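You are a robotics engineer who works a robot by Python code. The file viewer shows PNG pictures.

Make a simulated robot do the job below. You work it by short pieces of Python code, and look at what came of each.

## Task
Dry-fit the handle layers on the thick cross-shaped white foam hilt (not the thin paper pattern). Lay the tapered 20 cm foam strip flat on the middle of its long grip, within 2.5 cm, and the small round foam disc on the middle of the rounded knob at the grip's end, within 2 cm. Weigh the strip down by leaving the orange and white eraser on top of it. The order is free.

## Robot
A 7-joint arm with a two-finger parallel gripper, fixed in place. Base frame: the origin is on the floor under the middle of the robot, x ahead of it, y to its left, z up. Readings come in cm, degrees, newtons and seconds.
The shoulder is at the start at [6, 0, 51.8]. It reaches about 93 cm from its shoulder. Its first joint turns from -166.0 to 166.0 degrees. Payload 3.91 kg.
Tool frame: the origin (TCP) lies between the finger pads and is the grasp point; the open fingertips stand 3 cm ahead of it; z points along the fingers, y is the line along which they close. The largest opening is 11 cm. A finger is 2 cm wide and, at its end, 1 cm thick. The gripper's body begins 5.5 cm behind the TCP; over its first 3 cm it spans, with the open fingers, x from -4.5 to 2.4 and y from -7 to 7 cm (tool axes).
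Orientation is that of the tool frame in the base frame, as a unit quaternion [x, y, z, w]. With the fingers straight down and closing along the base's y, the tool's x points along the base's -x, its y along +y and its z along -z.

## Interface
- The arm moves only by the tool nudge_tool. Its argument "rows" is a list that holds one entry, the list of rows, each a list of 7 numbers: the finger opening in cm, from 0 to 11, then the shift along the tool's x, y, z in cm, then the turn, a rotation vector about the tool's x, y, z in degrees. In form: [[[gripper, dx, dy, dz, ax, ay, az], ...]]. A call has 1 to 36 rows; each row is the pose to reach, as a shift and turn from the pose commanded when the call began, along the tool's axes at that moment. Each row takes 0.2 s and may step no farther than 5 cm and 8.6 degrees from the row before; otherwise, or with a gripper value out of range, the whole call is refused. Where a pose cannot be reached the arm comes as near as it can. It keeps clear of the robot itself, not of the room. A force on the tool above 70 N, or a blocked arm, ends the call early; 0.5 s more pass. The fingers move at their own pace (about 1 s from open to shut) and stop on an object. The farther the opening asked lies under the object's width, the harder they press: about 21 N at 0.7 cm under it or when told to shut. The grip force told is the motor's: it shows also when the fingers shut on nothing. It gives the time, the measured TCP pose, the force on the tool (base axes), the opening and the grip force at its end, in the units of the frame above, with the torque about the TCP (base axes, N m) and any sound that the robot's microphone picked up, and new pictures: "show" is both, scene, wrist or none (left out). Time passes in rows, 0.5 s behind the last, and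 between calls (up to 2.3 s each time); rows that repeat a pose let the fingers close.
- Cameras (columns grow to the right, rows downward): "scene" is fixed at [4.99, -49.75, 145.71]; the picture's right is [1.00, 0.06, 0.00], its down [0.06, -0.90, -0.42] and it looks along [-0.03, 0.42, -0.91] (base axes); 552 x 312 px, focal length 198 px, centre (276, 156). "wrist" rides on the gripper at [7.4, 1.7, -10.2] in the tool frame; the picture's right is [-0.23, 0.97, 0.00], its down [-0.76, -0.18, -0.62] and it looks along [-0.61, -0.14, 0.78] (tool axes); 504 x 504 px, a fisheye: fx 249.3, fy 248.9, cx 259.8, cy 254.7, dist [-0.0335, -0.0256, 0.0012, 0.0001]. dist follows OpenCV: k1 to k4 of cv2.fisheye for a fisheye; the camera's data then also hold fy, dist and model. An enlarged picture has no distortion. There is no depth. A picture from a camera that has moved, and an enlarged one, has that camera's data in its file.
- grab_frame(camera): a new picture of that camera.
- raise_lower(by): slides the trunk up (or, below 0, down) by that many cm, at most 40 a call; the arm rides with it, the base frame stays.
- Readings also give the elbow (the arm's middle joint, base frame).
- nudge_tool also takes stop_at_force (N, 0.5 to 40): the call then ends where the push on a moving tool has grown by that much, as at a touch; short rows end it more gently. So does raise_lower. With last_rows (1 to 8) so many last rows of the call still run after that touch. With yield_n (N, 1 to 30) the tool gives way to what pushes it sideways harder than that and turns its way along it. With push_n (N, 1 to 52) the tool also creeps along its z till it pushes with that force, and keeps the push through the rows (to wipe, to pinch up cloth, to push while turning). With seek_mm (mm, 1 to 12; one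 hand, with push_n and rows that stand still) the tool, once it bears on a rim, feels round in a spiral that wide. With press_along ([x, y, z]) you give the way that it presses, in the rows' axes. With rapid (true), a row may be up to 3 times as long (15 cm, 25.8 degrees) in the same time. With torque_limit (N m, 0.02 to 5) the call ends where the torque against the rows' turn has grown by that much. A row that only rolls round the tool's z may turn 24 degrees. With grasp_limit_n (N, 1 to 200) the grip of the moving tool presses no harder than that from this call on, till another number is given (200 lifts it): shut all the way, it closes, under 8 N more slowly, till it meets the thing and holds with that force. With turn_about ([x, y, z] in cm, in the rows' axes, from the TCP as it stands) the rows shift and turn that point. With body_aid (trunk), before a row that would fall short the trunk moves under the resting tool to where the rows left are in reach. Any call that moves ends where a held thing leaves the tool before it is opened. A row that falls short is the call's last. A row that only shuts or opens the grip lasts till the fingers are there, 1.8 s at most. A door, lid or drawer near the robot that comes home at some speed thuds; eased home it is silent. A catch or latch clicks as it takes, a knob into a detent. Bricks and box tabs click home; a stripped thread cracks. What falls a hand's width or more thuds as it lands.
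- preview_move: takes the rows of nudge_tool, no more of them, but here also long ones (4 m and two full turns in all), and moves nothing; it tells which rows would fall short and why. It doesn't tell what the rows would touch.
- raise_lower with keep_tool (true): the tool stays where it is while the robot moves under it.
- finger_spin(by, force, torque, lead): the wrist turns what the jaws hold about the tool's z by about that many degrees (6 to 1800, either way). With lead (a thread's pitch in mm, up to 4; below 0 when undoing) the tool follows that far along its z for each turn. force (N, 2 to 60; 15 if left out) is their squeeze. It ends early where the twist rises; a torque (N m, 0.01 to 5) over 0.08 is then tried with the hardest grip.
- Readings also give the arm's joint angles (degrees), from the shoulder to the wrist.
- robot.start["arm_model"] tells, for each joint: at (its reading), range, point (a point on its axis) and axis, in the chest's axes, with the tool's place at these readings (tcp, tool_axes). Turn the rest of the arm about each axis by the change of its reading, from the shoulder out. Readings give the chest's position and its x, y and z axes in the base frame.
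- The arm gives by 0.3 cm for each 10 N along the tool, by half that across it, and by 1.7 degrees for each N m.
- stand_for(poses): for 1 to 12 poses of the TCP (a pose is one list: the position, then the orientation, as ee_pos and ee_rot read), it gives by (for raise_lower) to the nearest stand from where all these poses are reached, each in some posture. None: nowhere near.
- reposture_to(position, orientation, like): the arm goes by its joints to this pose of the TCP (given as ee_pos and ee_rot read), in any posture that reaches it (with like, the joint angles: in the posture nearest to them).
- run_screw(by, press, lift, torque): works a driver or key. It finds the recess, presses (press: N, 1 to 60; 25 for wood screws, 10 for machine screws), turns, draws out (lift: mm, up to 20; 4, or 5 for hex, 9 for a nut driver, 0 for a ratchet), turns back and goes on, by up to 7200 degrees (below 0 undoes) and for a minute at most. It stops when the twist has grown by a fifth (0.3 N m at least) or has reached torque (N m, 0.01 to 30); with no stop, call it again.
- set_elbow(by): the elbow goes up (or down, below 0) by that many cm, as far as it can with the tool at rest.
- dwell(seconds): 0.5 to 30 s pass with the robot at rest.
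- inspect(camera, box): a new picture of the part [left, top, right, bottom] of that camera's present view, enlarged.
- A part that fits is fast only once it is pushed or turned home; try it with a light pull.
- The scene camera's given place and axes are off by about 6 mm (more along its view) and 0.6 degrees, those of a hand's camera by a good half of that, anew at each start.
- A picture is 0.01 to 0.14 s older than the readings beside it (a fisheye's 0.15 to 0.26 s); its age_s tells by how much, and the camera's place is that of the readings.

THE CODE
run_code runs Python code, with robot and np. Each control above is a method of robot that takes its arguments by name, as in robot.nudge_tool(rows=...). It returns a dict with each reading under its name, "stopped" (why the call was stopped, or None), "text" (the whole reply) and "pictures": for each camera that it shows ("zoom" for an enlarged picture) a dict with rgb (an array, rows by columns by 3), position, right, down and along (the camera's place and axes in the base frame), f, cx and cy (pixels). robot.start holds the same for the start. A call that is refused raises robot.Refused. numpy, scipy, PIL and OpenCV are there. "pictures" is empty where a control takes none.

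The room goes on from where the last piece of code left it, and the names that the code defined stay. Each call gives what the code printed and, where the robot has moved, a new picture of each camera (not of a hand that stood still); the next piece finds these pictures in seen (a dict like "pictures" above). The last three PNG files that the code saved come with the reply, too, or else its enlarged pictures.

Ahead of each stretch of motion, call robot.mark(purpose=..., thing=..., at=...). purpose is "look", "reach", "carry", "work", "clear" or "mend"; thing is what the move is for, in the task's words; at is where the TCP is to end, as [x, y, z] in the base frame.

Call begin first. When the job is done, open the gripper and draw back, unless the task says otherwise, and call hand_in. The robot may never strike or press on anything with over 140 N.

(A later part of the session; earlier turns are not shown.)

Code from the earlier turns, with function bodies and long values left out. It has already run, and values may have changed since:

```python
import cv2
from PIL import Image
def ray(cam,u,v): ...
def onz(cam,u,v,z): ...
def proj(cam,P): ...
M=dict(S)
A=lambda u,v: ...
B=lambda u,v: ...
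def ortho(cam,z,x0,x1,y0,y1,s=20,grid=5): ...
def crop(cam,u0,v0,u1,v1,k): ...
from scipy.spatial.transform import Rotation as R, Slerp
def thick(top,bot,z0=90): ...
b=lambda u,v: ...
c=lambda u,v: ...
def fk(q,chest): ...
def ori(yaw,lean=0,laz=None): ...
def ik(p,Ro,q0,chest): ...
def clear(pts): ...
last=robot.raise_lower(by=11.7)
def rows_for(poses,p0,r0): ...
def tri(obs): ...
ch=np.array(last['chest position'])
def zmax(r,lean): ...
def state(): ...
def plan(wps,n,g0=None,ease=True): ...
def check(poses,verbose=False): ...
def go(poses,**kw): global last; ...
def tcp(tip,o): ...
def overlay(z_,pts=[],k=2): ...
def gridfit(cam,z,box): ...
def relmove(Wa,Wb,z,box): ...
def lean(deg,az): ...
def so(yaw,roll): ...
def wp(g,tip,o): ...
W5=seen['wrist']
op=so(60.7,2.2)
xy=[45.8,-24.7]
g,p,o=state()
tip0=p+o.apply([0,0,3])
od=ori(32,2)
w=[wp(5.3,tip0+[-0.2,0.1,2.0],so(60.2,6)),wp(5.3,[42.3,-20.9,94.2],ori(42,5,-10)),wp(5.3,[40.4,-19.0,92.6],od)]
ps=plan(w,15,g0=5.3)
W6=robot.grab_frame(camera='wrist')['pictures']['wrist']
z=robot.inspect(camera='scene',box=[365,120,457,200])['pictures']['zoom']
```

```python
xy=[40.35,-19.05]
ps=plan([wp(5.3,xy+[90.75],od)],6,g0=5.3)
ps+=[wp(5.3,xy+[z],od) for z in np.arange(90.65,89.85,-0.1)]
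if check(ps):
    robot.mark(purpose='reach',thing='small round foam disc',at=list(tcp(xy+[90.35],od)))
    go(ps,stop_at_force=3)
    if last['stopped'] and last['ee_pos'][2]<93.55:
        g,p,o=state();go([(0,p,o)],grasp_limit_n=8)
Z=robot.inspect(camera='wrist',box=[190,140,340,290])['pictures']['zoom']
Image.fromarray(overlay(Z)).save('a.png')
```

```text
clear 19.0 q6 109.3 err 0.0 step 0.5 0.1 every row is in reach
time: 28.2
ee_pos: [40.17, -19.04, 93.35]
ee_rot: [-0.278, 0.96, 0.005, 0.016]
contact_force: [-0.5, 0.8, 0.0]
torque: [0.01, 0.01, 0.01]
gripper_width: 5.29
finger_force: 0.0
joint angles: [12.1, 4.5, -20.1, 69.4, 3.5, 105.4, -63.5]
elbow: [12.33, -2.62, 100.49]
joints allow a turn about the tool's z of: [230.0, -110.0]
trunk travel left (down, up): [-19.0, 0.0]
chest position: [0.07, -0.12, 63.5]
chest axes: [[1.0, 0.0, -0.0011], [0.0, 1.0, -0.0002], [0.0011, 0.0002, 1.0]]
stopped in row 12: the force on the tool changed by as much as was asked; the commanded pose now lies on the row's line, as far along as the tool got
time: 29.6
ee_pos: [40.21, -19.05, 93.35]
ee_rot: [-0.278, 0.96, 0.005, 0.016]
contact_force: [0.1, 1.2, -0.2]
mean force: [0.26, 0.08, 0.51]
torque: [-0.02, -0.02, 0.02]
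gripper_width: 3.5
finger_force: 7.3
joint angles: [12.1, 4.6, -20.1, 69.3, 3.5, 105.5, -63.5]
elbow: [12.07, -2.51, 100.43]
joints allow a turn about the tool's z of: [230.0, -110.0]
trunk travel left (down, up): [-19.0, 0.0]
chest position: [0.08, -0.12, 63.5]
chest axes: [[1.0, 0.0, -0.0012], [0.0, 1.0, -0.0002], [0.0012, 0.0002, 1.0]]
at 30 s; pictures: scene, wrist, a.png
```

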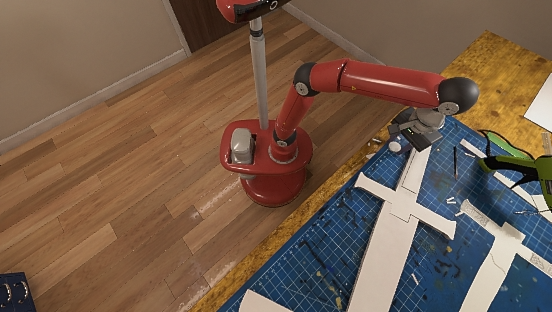

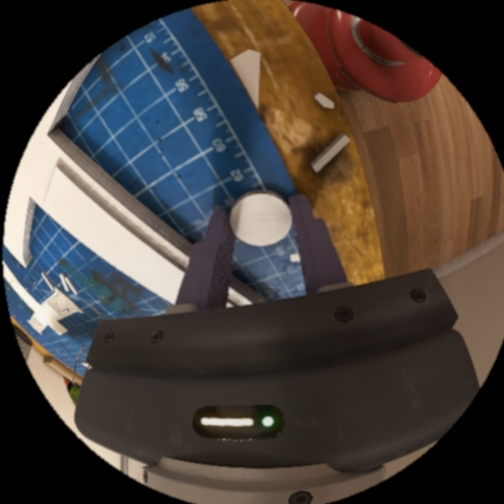

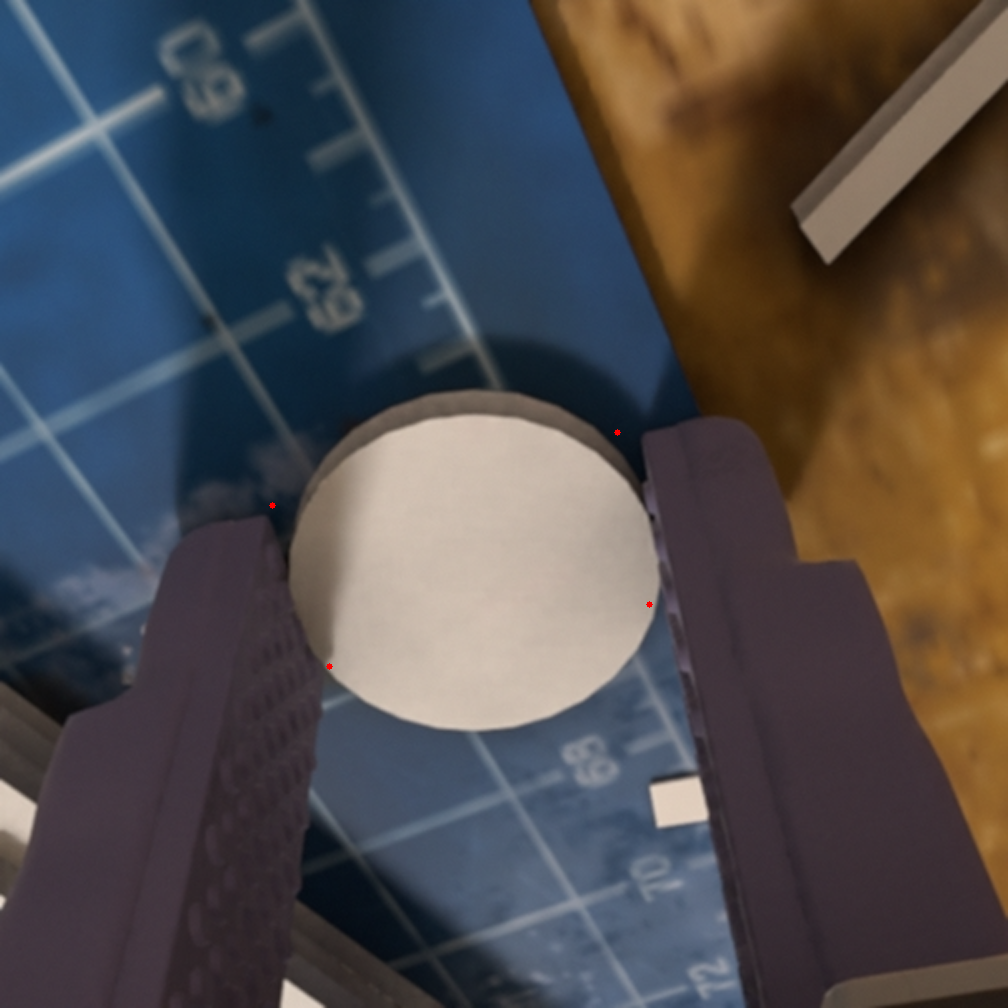

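```python
g,p,o=state();tip0=p+o.apply([0,0,3]);o_d=o
do=lambda l:lean(l,-13.5)*o_d
w=[wp(0,tip0+[0.3,0.3,2.4],do(1)),wp(0,[45.5,-14.8,94.3],do(5.5)),wp(0,[51,-12.1,94.0],do(7.5)),wp(0,[53.05,-11.5,93.0],do(6))]
ps=plan(w,16,g0=0)
if check(ps):
    robot.mark(purpose='carry',thing='small round foam disc',at=list(w[-1][1]))
    go(ps)
W7=robot.grab_frame(camera='wrist')['pictures']['wrist']
Image.fromarray(ortho(W7,91.95,42,68,-22,6,30)).save('a.png')
z=robot.inspect(camera='scene',box=[385,95,477,155])['pictures']['zoom']
Image.fromarray(overlay(z)).save('b.png')
```

```text
clear 16.0 q6 109.1 err 0.0 step 1.9 1.3 every row is in reach
time: 33.1
ee_pos: [52.59, -11.27, 95.82]
ee_rot: [-0.277, 0.959, -0.022, 0.063]
contact_force: [-0.2, 0.1, -0.9]
torque: [0.0, 0.01, 0.01]
gripper_width: 3.53
finger_force: 6.4
joint angles: [6.0, 19.2, -15.1, 45.0, 7.6, 108.7, -49.3]
elbow: [21.48, -2.54, 97.4]
joints allow a turn about the tool's z of: [230.0, -130.0]
trunk travel left (down, up): [-19.0, 0.0]
chest position: [0.13, -0.1, 63.5]
chest axes: [[1.0, 0.0, -0.0021], [0.0, 1.0, -0.0005], [0.0021, 0.0005, 1.0]]
at 33 s; pictures: scene, wrist, a.png, b.png
```

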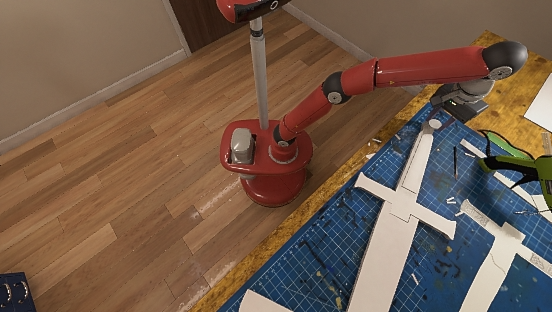

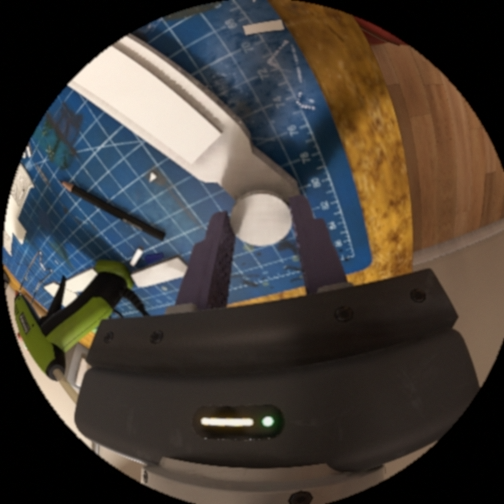

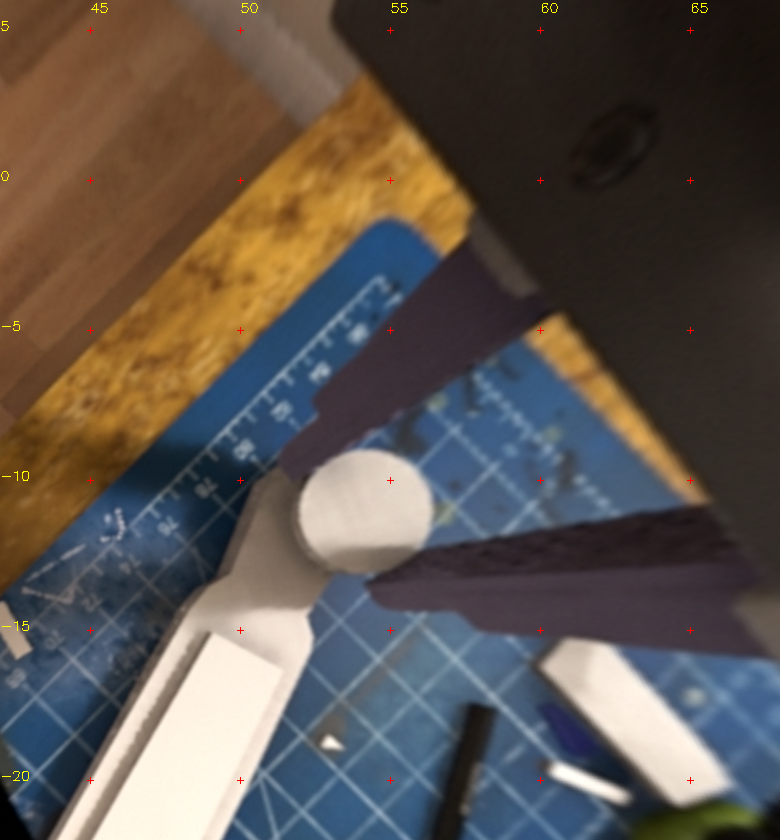

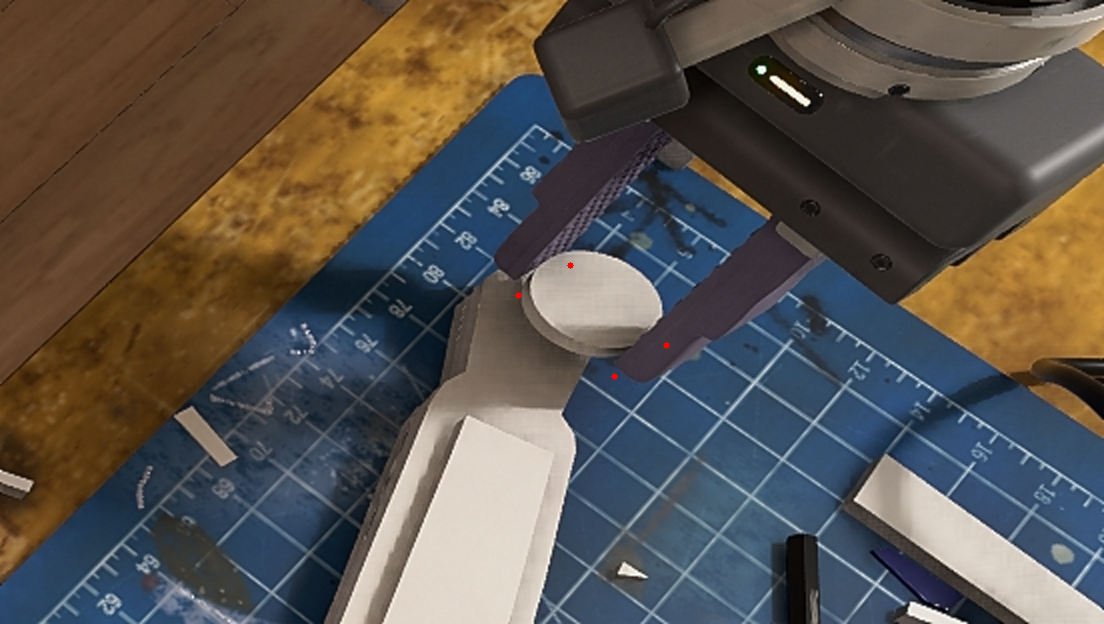

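```python
g,p,o=state();tip0=p+o.apply([0,0,3])
dc=onz(z,298,148,tip0[2]+0.1)
kn=np.array([onz(M,*b(*q_),91.45) for q_ in [(172,903),(219,690),(262,660),(330,654),(400,672),(455,715),(485,760),(496,815),(395,1002)]])
m_=cv2.moments(kn[:,:2].astype(np.float32));kc=np.array([m_['m10'],m_['m01']])/m_['m00']
print(tip0,dc,kc)
d=kc-dc[:2];assert np.linalg.norm(d)<0.8
xy=list(tip0[:2]+d)
ps=plan([wp(0,xy+[92.25],do(3.2))],4,g0=0)
ps+=[wp(0,xy+[z_],do(max(2.2,3.2-(92.25-z_)*2.5))) for z_ in np.arange(92.15,91.3,-0.1)]
if check(ps):
    robot.mark(purpose='carry',thing='small round foam disc',at=list(tcp(xy+[91.85],do(2.2))))
    go(ps,stop_at_force=2.5)
z=robot.inspect(camera='scene',box=[385,95,477,155])['pictures']['zoom']
Image.fromarray(overlay(z)).save('b.png')
```

```text
[ 52.9887219  -11.29186313  92.84669496] [ 53.264485   -10.46636859  92.94669496] [ 53.13360101 -11.42321315]
Traceback (most recent call last):
  File "code21", line 6, in <module>
    d=kc-dc[:2];assert np.linalg.norm(d)<0.8
                       ^^^^^^^^^^^^^^^^^^^^^
AssertionError
at 33 s; pictures: none, as the robot has not moved
```

```python
print(onz(z,233,186.5,91.45),onz(z,281.5,205.5,91.45),kn[[0,-1]])
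Z7=robot.inspect(camera='wrist',box=[170,100,330,260])['pictures']['zoom']
print(Z7['position'],onz(W7,261,218,93.5))
Image.fromarray(overlay(Z7)).save('a.png')
Image.fromarray(np.hstack([ortho(z,91.45,46,60,-20,-6,40,grid=2),ortho(Z7,91.95,46,60,-20,-6,40,grid=2)])).save('b.png')
Image.fromarray(np.hstack([ortho(z,89.95,44,60,-20,-2,36,grid=2),ortho(W7,90.45,44,60,-20,-2,36,grid=2)])).save('c.png')
print(gridfit(W7,90.4,(42,62,-28,-2)))
```

```text
[ 49.84200414 -12.51261697  91.45      ] [ 52.46709293 -13.71120173  91.45      ] [[ 50.59646539 -13.00046496  91.45      ]
 [ 53.14698785 -14.36766362  91.45      ]]
[ 44.27 -13.8  105.07] [ 52.73582781 -11.45511368  93.5       ]
[(np.float64(2.005), np.float64(45.0), np.float64(90.44)), (np.float64(2.005), np.float64(134.75), np.float64(90.44))]
at 33 s; pictures: a.png, b.png, c.png
```

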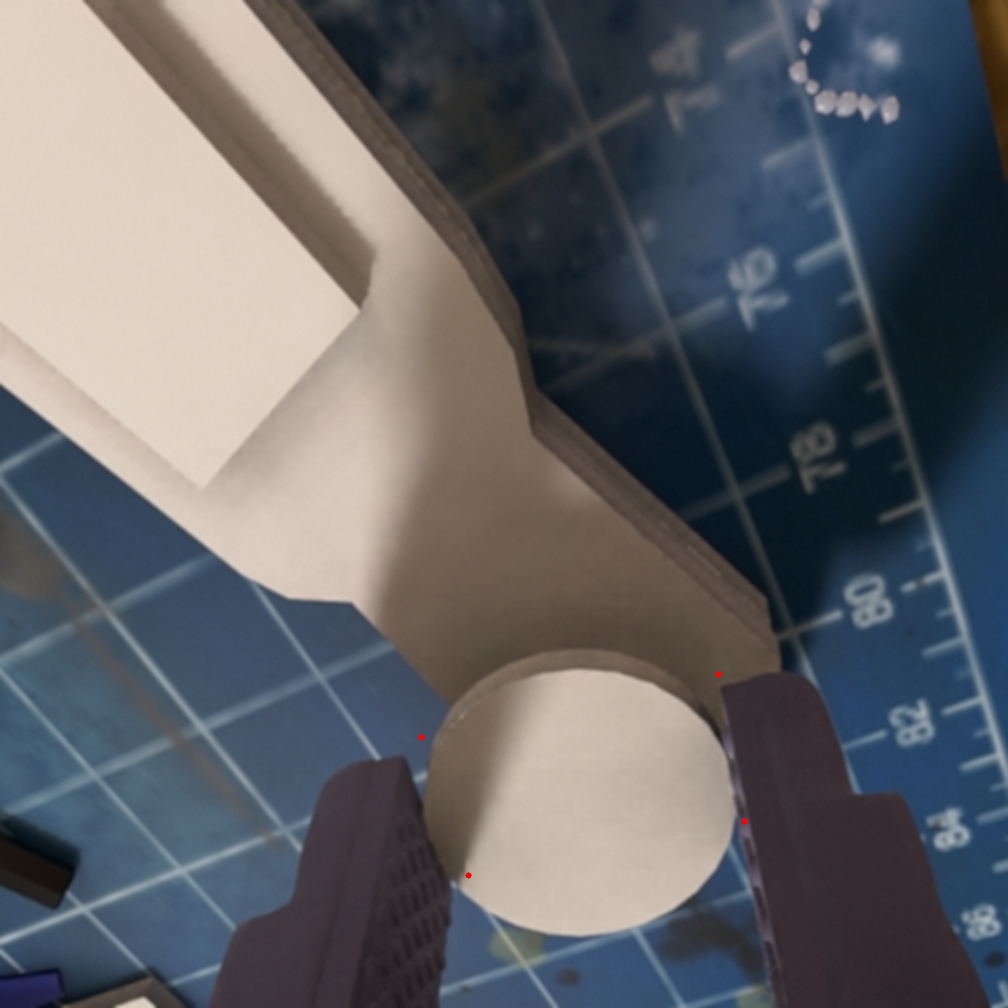

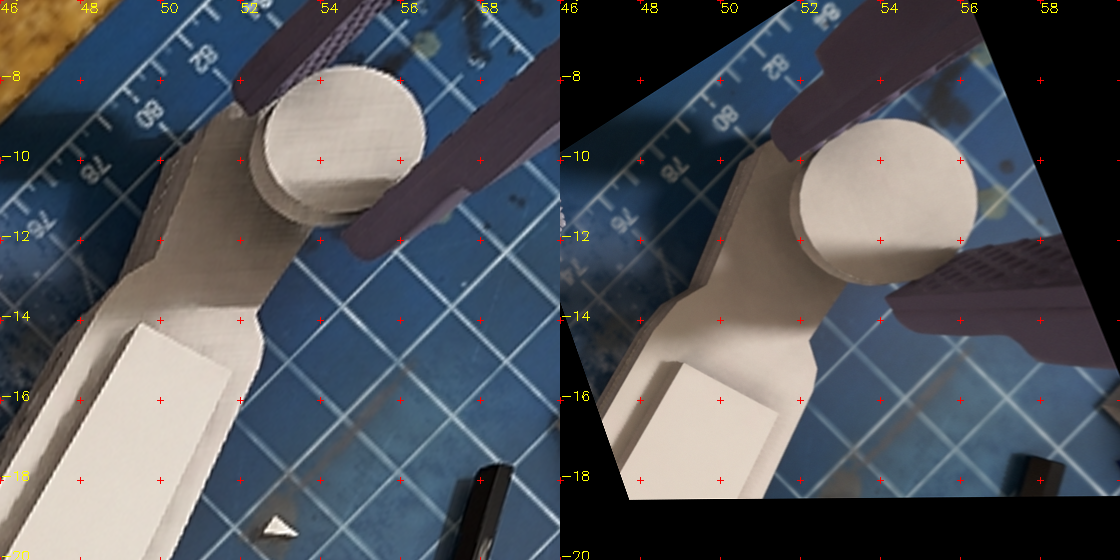

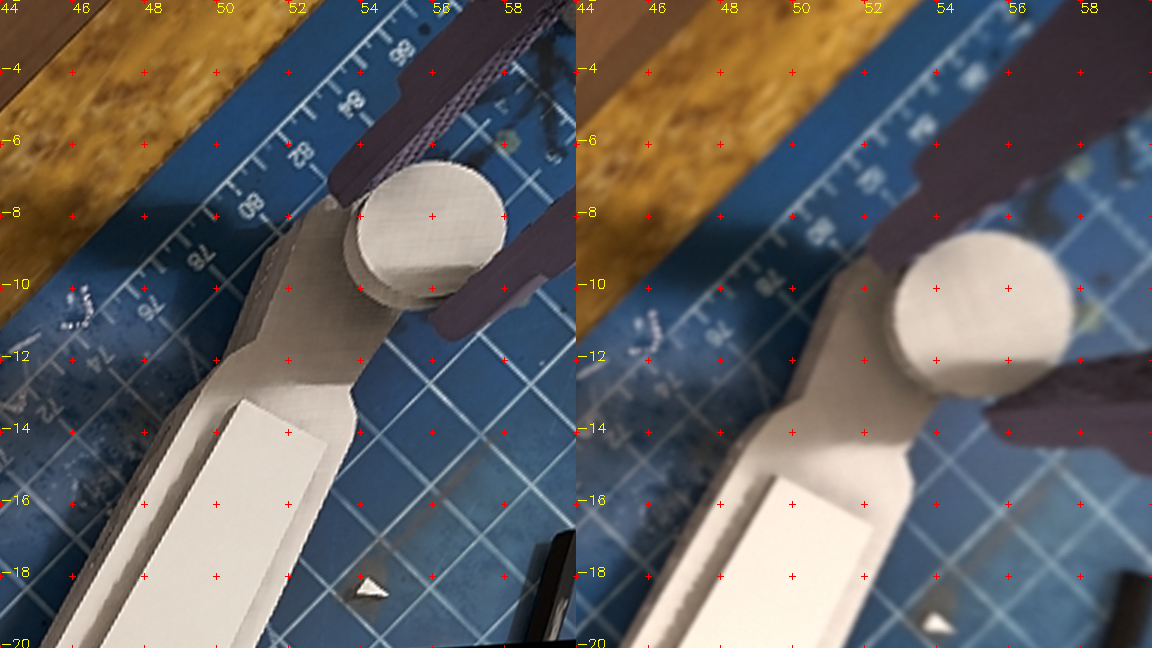

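```python
def mosaic():
    m=np.zeros((312*6,552*6,3),np.uint8)
    for t in (78,128,178,228,260):
        for l in (230,320,410,460):
            m[t*6:(t+52)*6,l*6:(l+92)*6]=robot.inspect(camera='scene',box=[l,t,l+92,t+52])['pictures']['zoom']['rgb']
    o=dict(M);o['rgb']=m;return o
M2=mosaic()
a_=ortho(M,91.45,22,66,-52,4,18,0);b_=ortho(M2,91.45,22,66,-52,4,18,0)
Image.fromarray(np.dstack([a_[...,0],b_[...,0],b_[...,0]])).save('a.png')
Image.fromarray(b_).save('b.png')
```

```text
at 33 s; pictures: a.png, b.png
```

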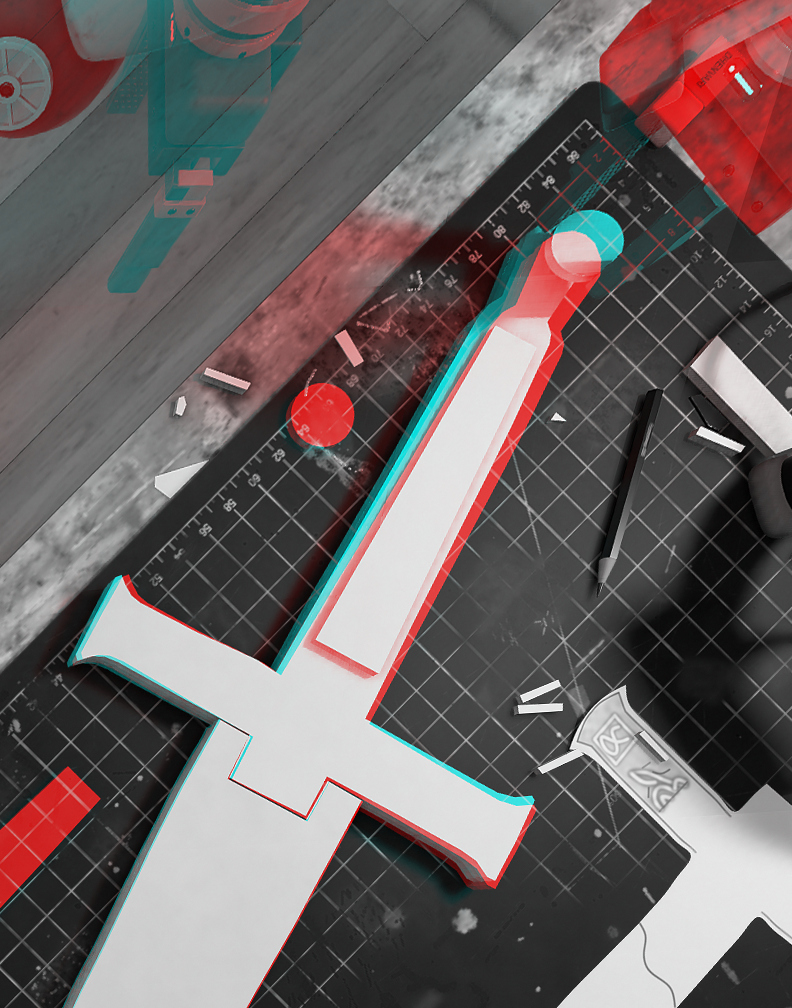

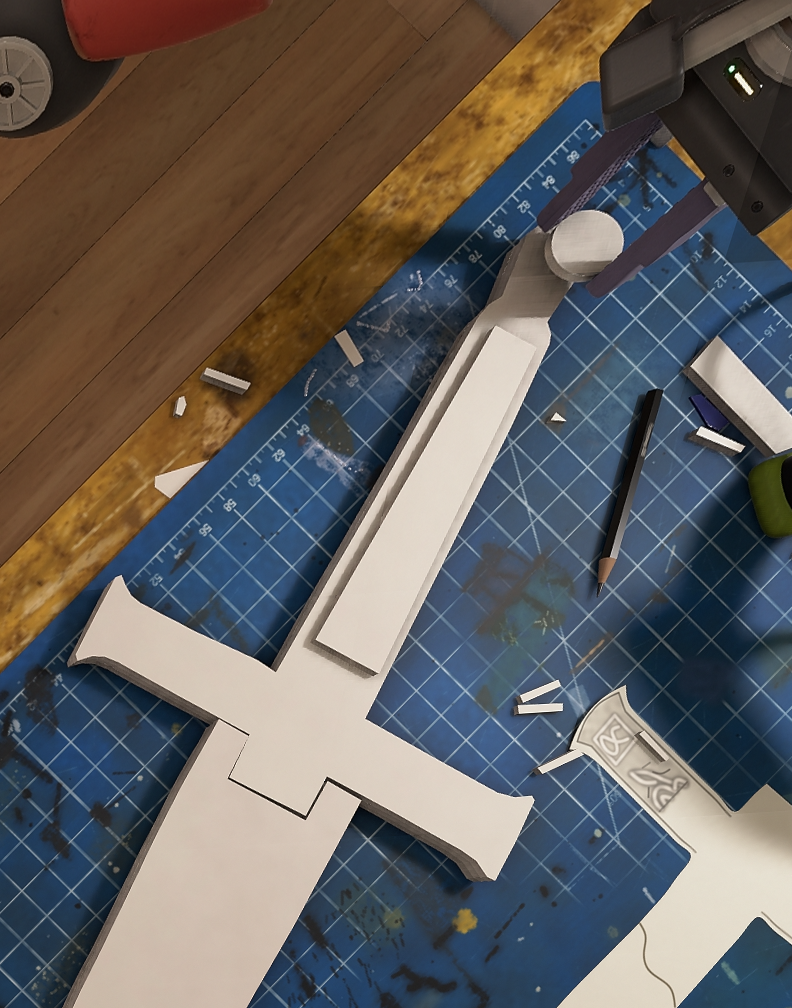

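```python
g,p,o=state();tip0=p+o.apply([0,0,3])
xy=list(tip0[:2]+[-0.72,-0.15])
ps=plan([wp(0,xy+[92.25],do(3.0))],4,g0=0)
ps+=[wp(0,xy+[z_],do(max(2.0,3.0-(92.25-z_)*3.5))) for z_ in np.arange(92.17,91.4,-0.08)]
if check(ps):
    robot.mark(purpose='carry',thing='small round foam disc',at=list(tcp(xy+[91.85],do(2.0))))
    go(ps,stop_at_force=2.5)
z=robot.inspect(camera='scene',box=[385,95,477,155])['pictures']['zoom']
Z8=robot.inspect(camera='wrist',box=[170,110,330,270])['pictures']['zoom']
Image.fromarray(overlay(z)).save('b.png');Image.fromarray(overlay(Z8)).save('a.png')
```

```text
clear 15.4 q6 111.7 err 0.0 step 0.3 1.1 every row is in reach
time: 36.4
ee_pos: [52.14, -11.54, 94.75]
ee_rot: [-0.282, 0.959, -0.003, 0.032]
contact_force: [-0.2, -0.5, 1.6]
torque: [0.03, 0.01, 0.0]
gripper_width: 3.53
finger_force: 7.2
joint angles: [6.8, 20.5, -15.0, 44.9, 7.8, 111.8, -50.2]
elbow: [22.09, -2.83, 97.36]
joints allow a turn about the tool's z of: [230.0, -130.0]
trunk travel left (down, up): [-19.0, 0.0]
chest position: [0.12, -0.09, 63.5]
chest axes: [[1.0, 0.0, -0.002], [0.0, 1.0, -0.0006], [0.002, 0.0006, 1.0]]
stopped in row 14: the force on the tool changed by as much as was asked; the commanded pose now lies on the row's line, as far along as the tool got
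at 36 s; pictures: scene, wrist, b.png, a.png
```

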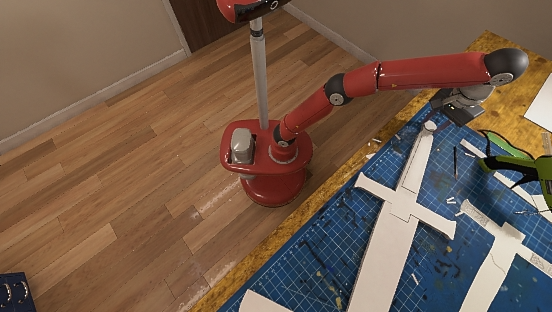

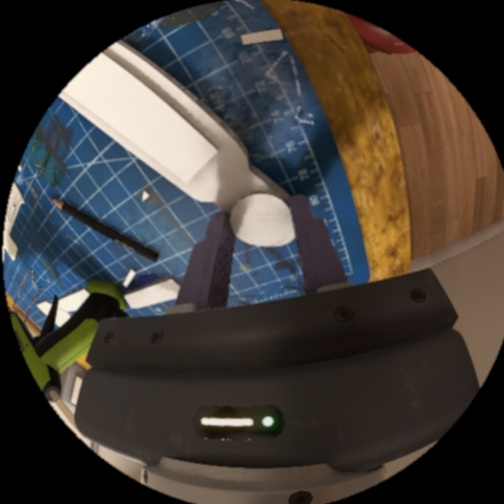

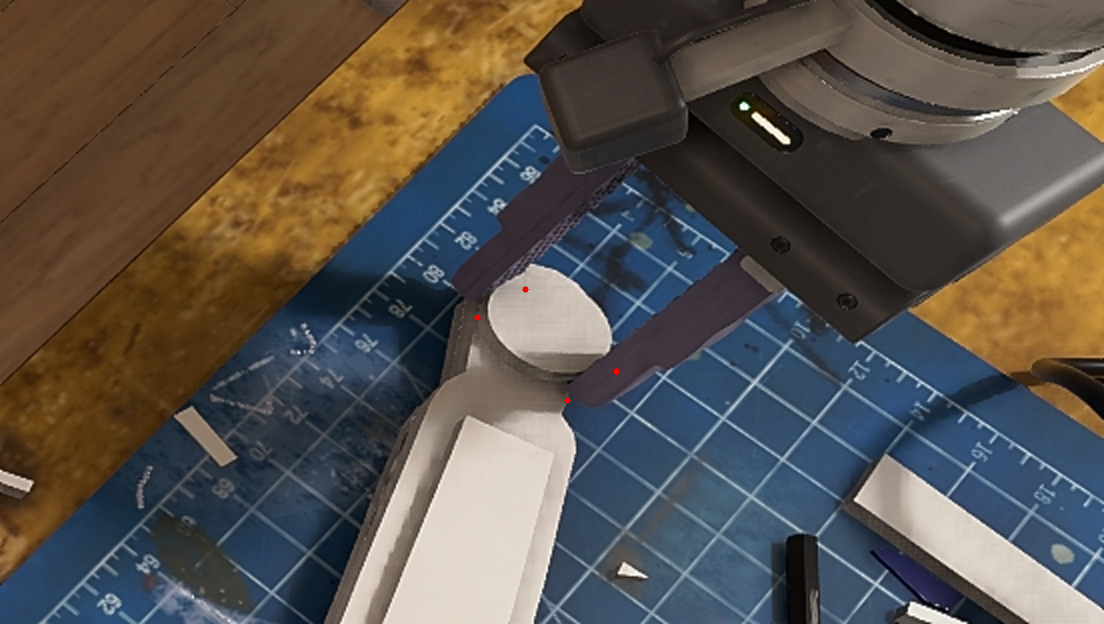

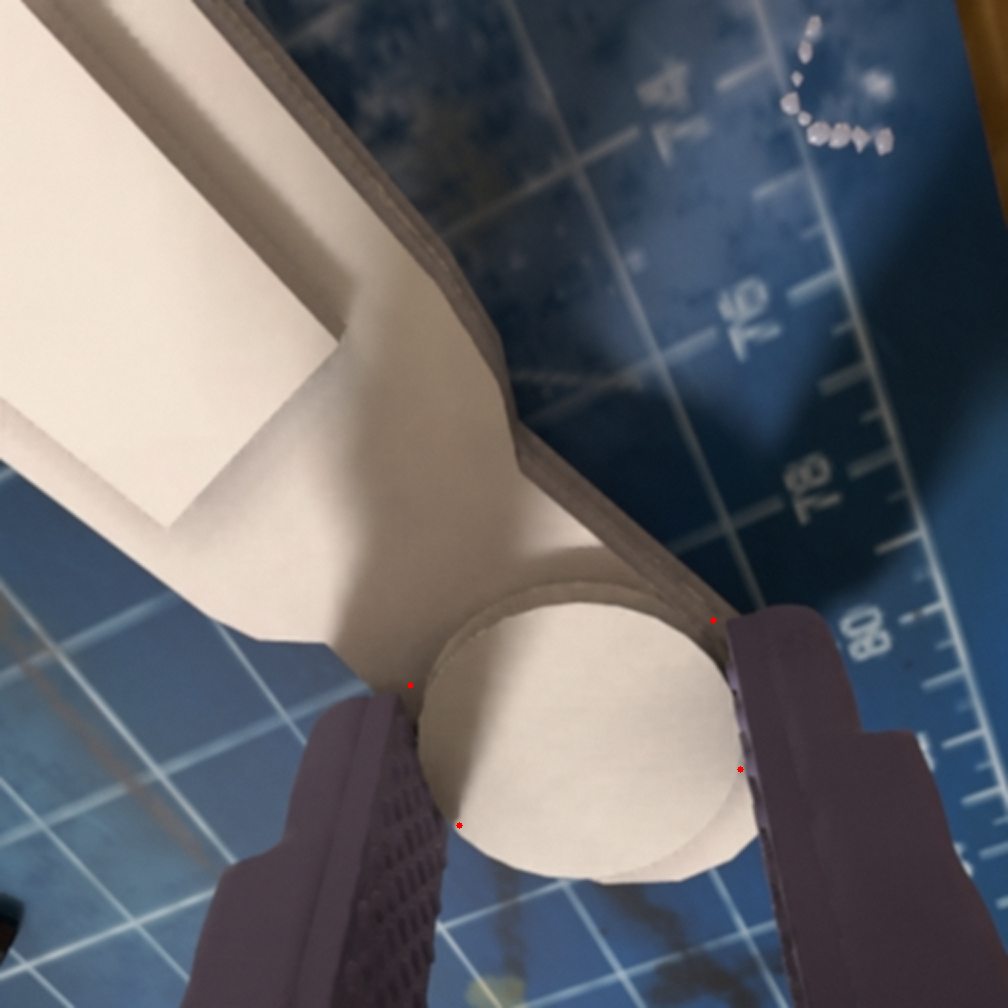

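```python
g,p,o=state()
robot.mark(purpose='clear',thing='small round foam disc',at=list(p+[0,0,0.18]))
go([(0,p+[0,0,0.15],o),(5.0,p+[0,0,0.18],o)])
g,p,o=state();tip0=p+o.apply([0,0,3])
oe=ori(45.8,20)
w=[wp(5.0,tip0+[0.1,0.1,1.9],do(6.5)),wp(4.8,[56.5,-6.2,94.2],lean(3,-44)*ori(41,16)),wp(4.6,[60.7,-1.3,93.0],lean(3,-44)*oe)]
ps=plan(w,15,g0=5.0)
if check(ps,True):
    robot.mark(purpose='reach',thing='orange and white eraser',at=list(w[-1][1]))
    go(ps)
W9=robot.grab_frame(camera='wrist')['pictures']['wrist']
Image.fromarray(ortho(W9,91.5,48,70,-14,8,36,grid=2)).save('a.png')
z=robot.inspect(camera='scene',box=[395,85,487,145])['pictures']['zoom']
Image.fromarray(overlay(z)).save('b.png')
```

```text
time: 37.1
ee_pos: [52.04, -11.64, 94.97]
ee_rot: [-0.281, 0.959, -0.003, 0.031]
contact_force: [-0.8, 0.2, 1.1]
torque: [-0.02, 0.01, 0.05]
gripper_width: 4.99
finger_force: 0.1
joint angles: [6.9, 20.5, -15.0, 44.6, 7.8, 112.2, -50.2]
elbow: [22.09, -2.83, 97.36]
joints allow a turn about the tool's z of: [230.0, -130.0]
trunk travel left (down, up): [-19.0, 0.0]
chest position: [0.12, -0.1, 63.5]
chest axes: [[1.0, 0.0, -0.002], [0.0, 1.0, -0.0005], [0.002, 0.0005, 1.0]]
[ 52.  -11.6  95.1] [ 15.  20.  -0.  44.   2. 112. -47.] 0.0
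[ 52.  -11.6  95.7] [ 15.  20.  -0.  44.   1. 111. -47.] 0.0
[ 51.9 -11.6  96.5] [ 14.  19.  -0.  43.   1. 111. -46.] 0.0
[ 51.9 -11.4  96.9] [ 15.  19.   0.  44.   2. 109. -46.] 0.0
[ 52.2 -10.9  96.9] [ 15.  18.   0.  45.   4. 108. -47.] 0.0
[ 53. -10.  97.] [ 14.  18.   0.  44.   6. 107. -47.] 0.0
[54.1 -8.6 97.1] [ 14.  19.   0.  43.   9. 106. -48.] 0.0
[55.2 -7.3 97.1] [ 12.  21.   0.  41.  11. 106. -49.] 0.0
[56.2 -6.1 97. ] [ 11.  22.   0.  40.  12. 105. -49.] 0.0
[57.2 -5.  96.9] [ 10.  23.   0.  39.  13. 105. -49.] 0.0
[58.1 -4.  96.6] [  9.  24.   0.  38.  14. 104. -49.] 0.0
[58.8 -3.1 96.3] [  9.  25.   0.  37.  14. 103. -49.] 0.0
[59.4 -2.5 96. ] [  8.  26.   0.  36.  14. 103. -49.] 0.0
[59.8 -2.1 95.9] [  7.  26.   0.  36.  14. 103. -48.] 0.0
[59.9 -1.9 95.8] [  7.  26.   0.  36.  14. 103. -48.] 0.0
clear 13.8 q6 111.8 err 0.0 step 1.8 3.7 every row is in reach
time: 40.5
ee_pos: [59.98, -2.06, 95.62]
ee_rot: [-0.384, 0.907, 0.042, 0.169]
contact_force: [-0.6, -0.1, -0.6]
torque: [0.04, -0.03, 0.01]
gripper_width: 4.72
finger_force: 0.1
joint angles: [4.0, 26.3, -8.0, 35.3, 19.0, 103.8, -49.8]
elbow: [25.9, -1.98, 95.59]
joints allow a turn about the tool's z of: [230.0, -130.0]
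trunk travel left (down, up): [-19.0, 0.0]
chest position: [0.05, 0.02, 63.5]
chest axes: [[1.0, 0.0, -0.0024], [0.0, 1.0, -0.0008], [0.0024, 0.0008, 1.0]]
at 41 s; pictures: scene, wrist, a.png, b.png
```

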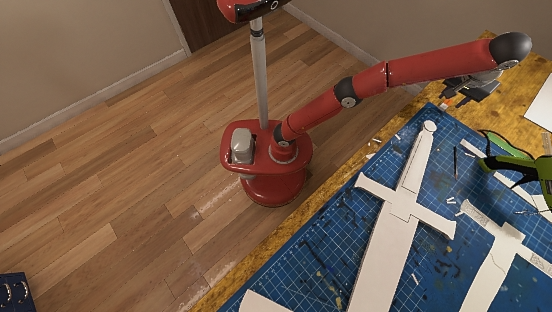

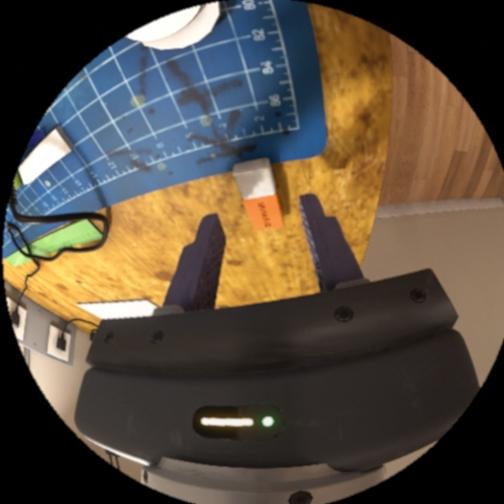

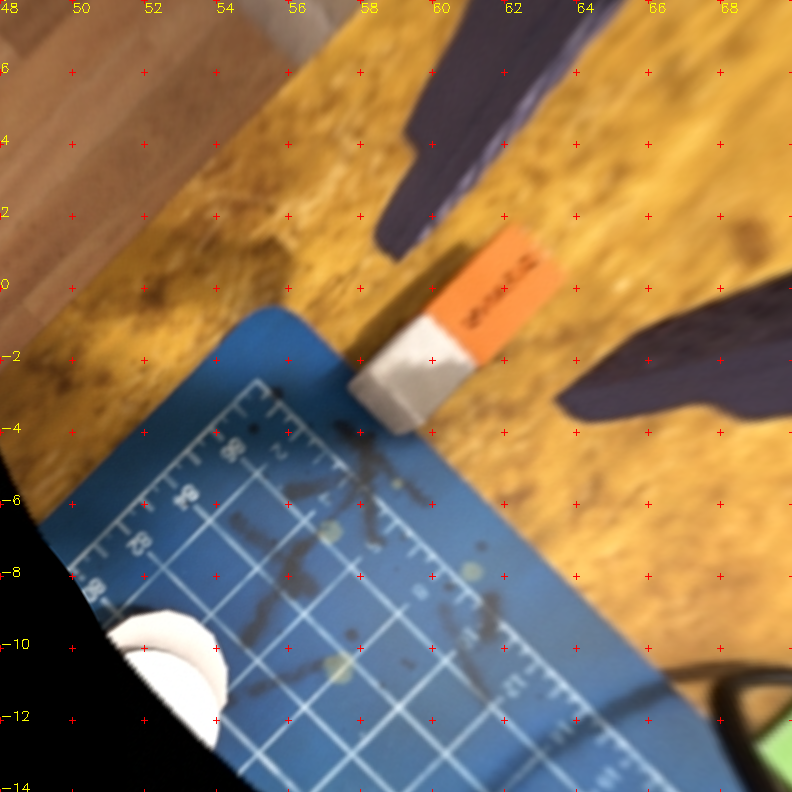

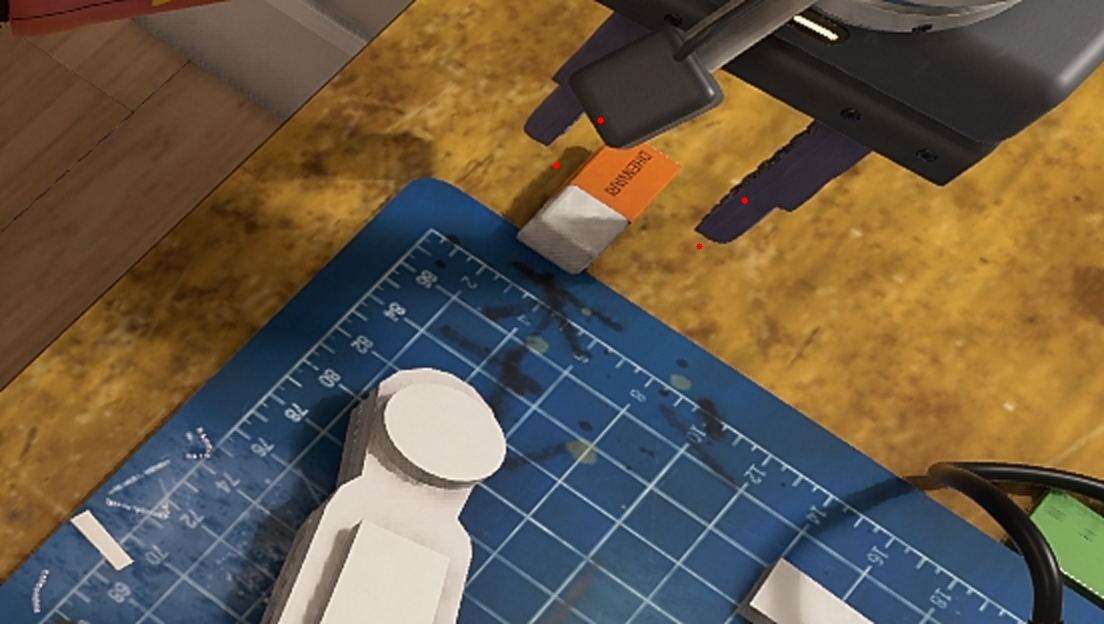

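```python
oe=ori(45.2,19)
ps=plan([wp(4.7,[61.25,-0.9,90.68],oe)],8,g0=4.7)
if check(ps):
    robot.mark(purpose='reach',thing='orange and white eraser',at=list(ps[-1][1]))
    go(ps,stop_at_force=5)
    if not last['stopped']:
        g,p,o=state();go([(0,p,o)],grasp_limit_n=12)
Z=robot.inspect(camera='wrist',box=[190,140,340,290])['pictures']['zoom']
Image.fromarray(overlay(Z)).save('a.png')
M3=mosaic()
Image.fromarray(ortho(M3,91.95,34,66,-38,4,26,grid=2)).save('b.png')
```

```text
clear 12.9 q6 102.6 err 0.0 step 0.4 0.6 every row is in reach
time: 42.5
ee_pos: [60.61, -1.56, 93.75]
ee_rot: [-0.38, 0.91, 0.065, 0.153]
contact_force: [-0.3, 0.2, -0.7]
torque: [-0.01, 0.04, 0.0]
gripper_width: 4.72
finger_force: 0.0
joint angles: [4.0, 27.2, -7.5, 37.7, 19.7, 103.3, -49.1]
elbow: [26.23, -1.61, 95.08]
joints allow a turn about the tool's z of: [230.0, -130.0]
trunk travel left (down, up): [-19.0, 0.0]
chest position: [0.06, 0.02, 63.5]
chest axes: [[1.0, 0.0, -0.0025], [0.0, 1.0, -0.0008], [0.0025, 0.0008, 1.0]]
time: 44.4
ee_pos: [60.6, -1.59, 93.75]
ee_rot: [-0.381, 0.909, 0.065, 0.154]
contact_force: [1.3, -0.3, -0.2]
mean force: [-0.04, 0.08, 0.07]
torque: [0.0, -0.03, 0.01]
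gripper_width: 2.13
finger_force: 11.1
joint angles: [4.1, 27.0, -7.4, 38.1, 19.9, 103.0, -49.2]
elbow: [26.24, -1.63, 95.11]
joints allow a turn about the tool's z of: [230.0, -130.0]
trunk travel left (down, up): [-19.0, 0.0]
chest position: [0.05, 0.02, 63.5]
chest axes: [[1.0, 0.0, -0.0024], [0.0, 1.0, -0.0008], [0.0024, 0.0008, 1.0]]
at 44 s; pictures: scene, wrist, a.png, b.png
```

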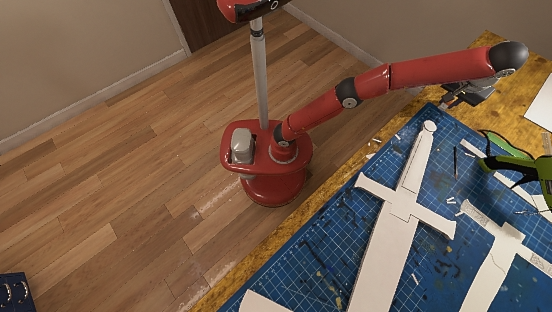

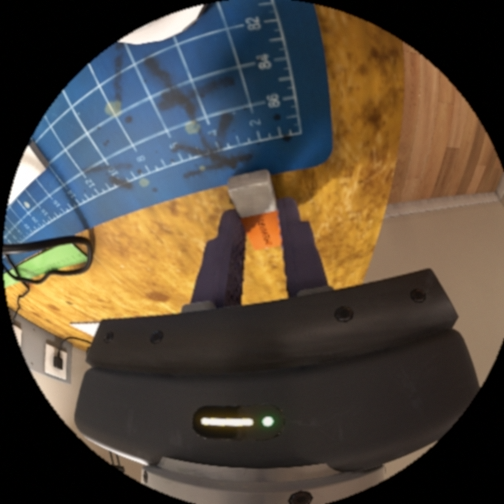

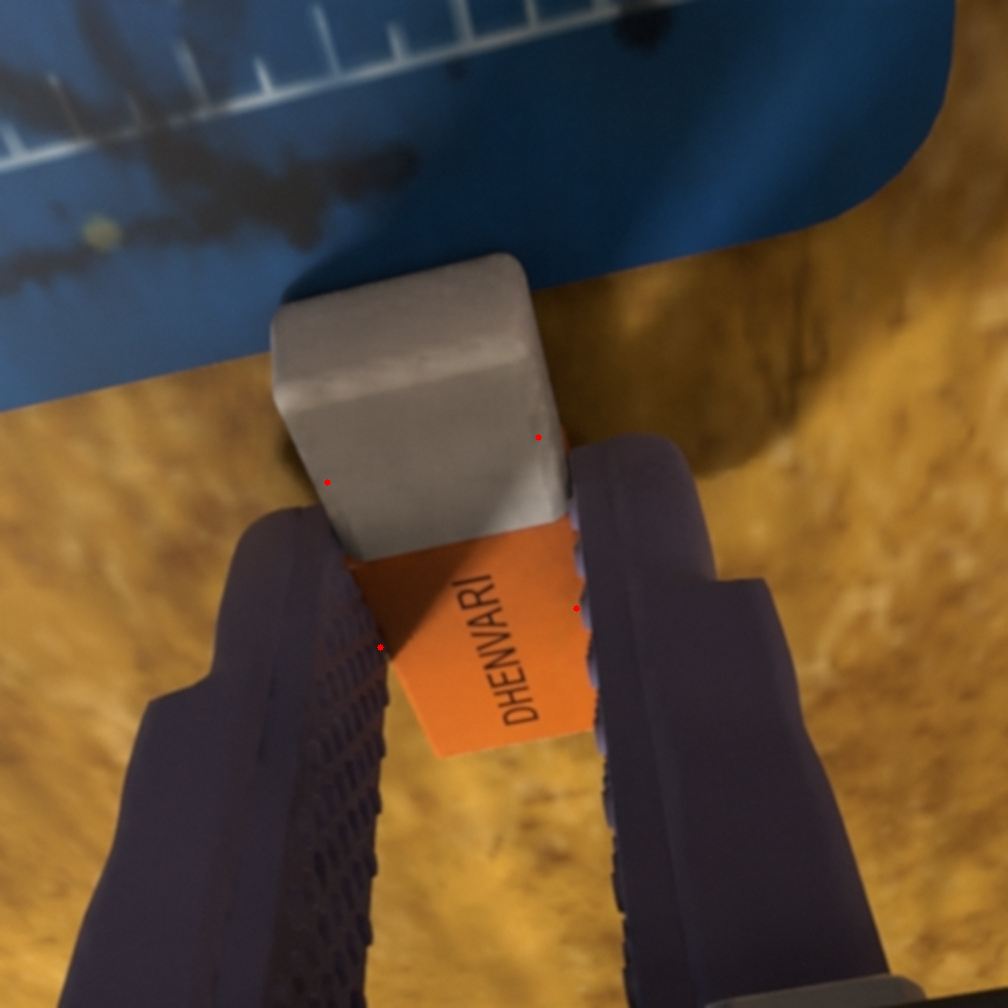

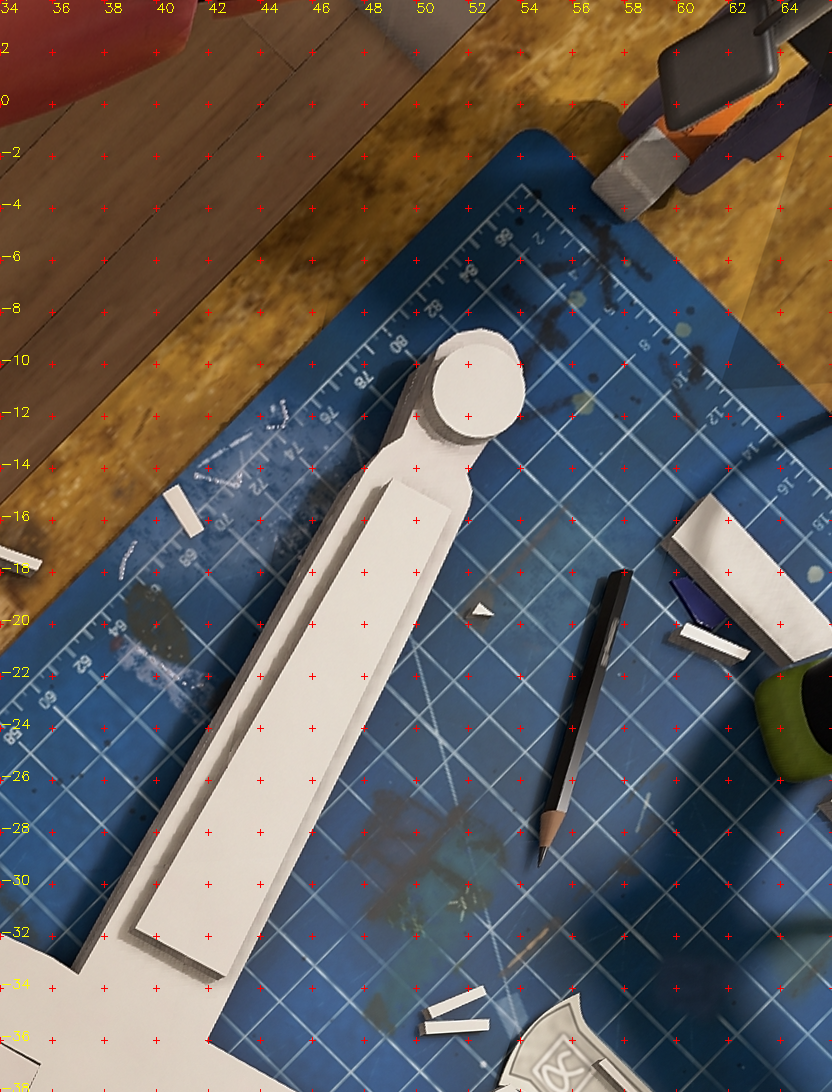

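```python
g,p,o=state();tip0=p+o.apply([0,0,3]);o_e=o;print(tip0)
def eo(yaw,roll,pitch=2.5): return lean(roll,yaw-90)*lean(pitch,yaw)*R.from_euler('z',yaw-45.3,degrees=True)*o_e
for yaw in (50,54,58,62):
    for roll in (0,2,4):
        _,pp,oo=wp(0,[45.5,-24.15,93.1],eo(yaw,roll))
        q,e=ik(pp,oo,np.array([35,20,0,45,20,110,-90.]),ch)
        print(yaw,roll,q.round(0),round(e,2),robot.preview_move(rows=rows_for([(0,pp,oo)],p,o))['text'][:70])
w=[wp(0,tip0+[-0.7,-0.3,2.6],eo(45.3,5,2)),wp(0,[55,-6.5,95.5],eo(47,8)),wp(0,[48,-18,95.4],eo(53,8)),wp(0,[45.5,-24.15,94.2],eo(56,6))]
ps=plan(w,22,g0=0);check(ps,True)
```

```text
[61.29175281 -0.88300979 90.9177495 ]
50 0 [ 42.  19.  -0.  48.  24. 112. -83.] 0.0 every row is in reach
50 2 [ 42.  17.  -0.  51.  23. 110. -84.] 0.0 every row is in reach
50 4 [ 42.  15.  -0.  53.  23. 107. -85.] 0.0 every row is in reach
54 0 [ 42.  20.  -0.  46.  24. 114. -86.] 0.0 every row is in reach
54 2 [ 42.  18.  -0.  49.  24. 112. -88.] 0.0 every row is in reach
54 4 [ 42.  17.  -0.  51.  23. 109. -89.] 0.0 every row is in reach
58 0 [ 54.  22.  23.  44.  14. 115. -84.] 0.01 every row is in reach
58 2 [ 42.  20.  -0.  47.  24. 114. -91.] 0.0 every row is in reach
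58 4 [ 42.  18.  -0.  49.  24. 111. -92.] 0.0 every row is in reach
62 0 [ 66.  27.  52.  44.   0. 115. -80.] 0.39 would fall short: row 1 (row 1: joint 6 at its end (1 is at the should
62 2 [ 49.  21.  14.  44.  18. 115. -91.] 0.0 every row is in reach
62 4 [ 42.  19.  -0.  47.  24. 113. -95.] 0.0 every row is in reach
[60.6 -1.6 93.9] [  7.  27.  -0.  38.  16. 102. -48.] 0.0
[60.5 -1.6 94.4] [  7.  27.  -0.  38.  15. 102. -48.] 0.0
[60.3 -1.6 95.1] [  7.  26.  -0.  38.  15. 101. -48.] 0.0
[59.9 -1.7 95.9] [  7.  25.  -0.  39.  14. 100. -49.] 0.0
[59.4 -1.9 96.5] [  7.  23.  -0.  40.  14.  99. -49.] 0.0
[58.4 -2.5 97.1] [  8.  21.  -0.  42.  14.  99. -51.] 0.0
[57.  -3.8 97.7] [ 10.  19.  -0.  45.  14.  98. -53.] 0.0
[55.4 -5.4 98.1] [ 12.  16.  -0.  48.  15.  98. -56.] 0.0
[53.9 -7.1 98.3] [ 15.  14.  -0.  51.  16.  97. -59.] 0.0
[52.6 -8.8 98.3] [ 18.  12.  -0.  53.  17.  98. -63.] 0.0
[ 51.3 -10.7  98.2] [ 21.  11.  -0.  55.  18.  98. -66.] 0.0
[ 50.1 -12.6  98.2] [ 24.  11.  -0.  56.  19.  99. -70.] 0.0
[ 49.  -14.6  98.2] [ 27.  11.  -0.  56.  20. 100. -74.] 0.0
[ 48.1 -16.5  98.2] [ 30.  11.  -0.  55.  21. 102. -78.] 0.0
[ 47.2 -18.3  98.2] [ 33.  12.  -0.  54.  22. 104. -81.] 0.0
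[ 46.5 -19.9  98.1] [ 36.  13.  -0.  53.  22. 105. -83.] 0.0
[ 45.9 -21.3  97.8] [ 38.  14.  -0.  52.  23. 106. -85.] 0.0
[ 45.4 -22.6  97.6] [ 39.  15.  -0.  51.  23. 108. -87.] 0.0
[ 45.1 -23.6  97.3] [ 41.  16.  -0.  50.  24. 109. -89.] 0.0
[ 44.8 -24.3  97.1] [ 42.  16.  -0.  50.  24. 109. -90.] 0.0
[ 44.7 -24.8  97. ] [ 42.  17.  -0.  49.  24. 110. -90.] 0.0
[ 44.6 -24.9  97. ] [ 42.  17.  -0.  49.  24. 110. -91.] 0.0
clear 12.8 q6 110.0 err 0.0 step 2.3 1.8 every row is in reach
at 44 s; pictures: scene, wrist
```

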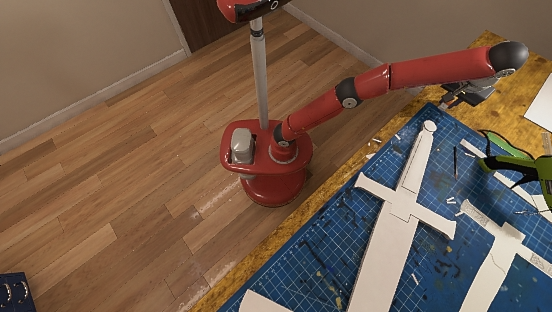

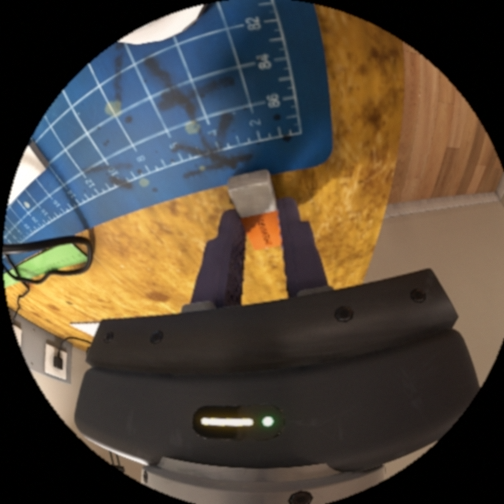

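```python
robot.mark(purpose='carry',thing='orange and white eraser',at=list(w[-1][1]))
go(ps)
W10=robot.grab_frame(camera='wrist')['pictures']['wrist']
g,p,o=state();tip0=p+o.apply([0,0,3]);print(tip0)
Image.fromarray(np.hstack([ortho(W10,92.45,37,53,-35,-17,36,grid=2),ortho(W10,tip0[2]+0.6,37,53,-35,-17,36,grid=2)])).save('a.png')
z=robot.inspect(camera='scene',box=[375,115,467,205])['pictures']['zoom']
Image.fromarray(overlay(z)).save('b.png')
```

```text
time: 49.2
ee_pos: [44.62, -24.97, 96.96]
ee_rot: [-0.471, 0.86, 0.046, 0.19]
contact_force: [-0.2, -1.0, 0.0]
torque: [-0.04, 0.03, 0.01]
gripper_width: 2.13
finger_force: 12.8
joint angles: [33.4, 17.3, -15.5, 48.6, 29.6, 112.0, -93.7]
elbow: [17.59, -9.06, 97.95]
joints allow a turn about the tool's z of: [270.0, -80.0]
trunk travel left (down, up): [-19.0, 0.0]
chest position: [0.1, -0.08, 63.57]
chest axes: [[1.0, 0.0, -0.0014], [0.0, 1.0, 0.0004], [0.0014, -0.0004, 1.0]]
[ 45.47069579 -24.19543432  94.18937468]
at 49 s; pictures: scene, wrist, a.png, b.png
```

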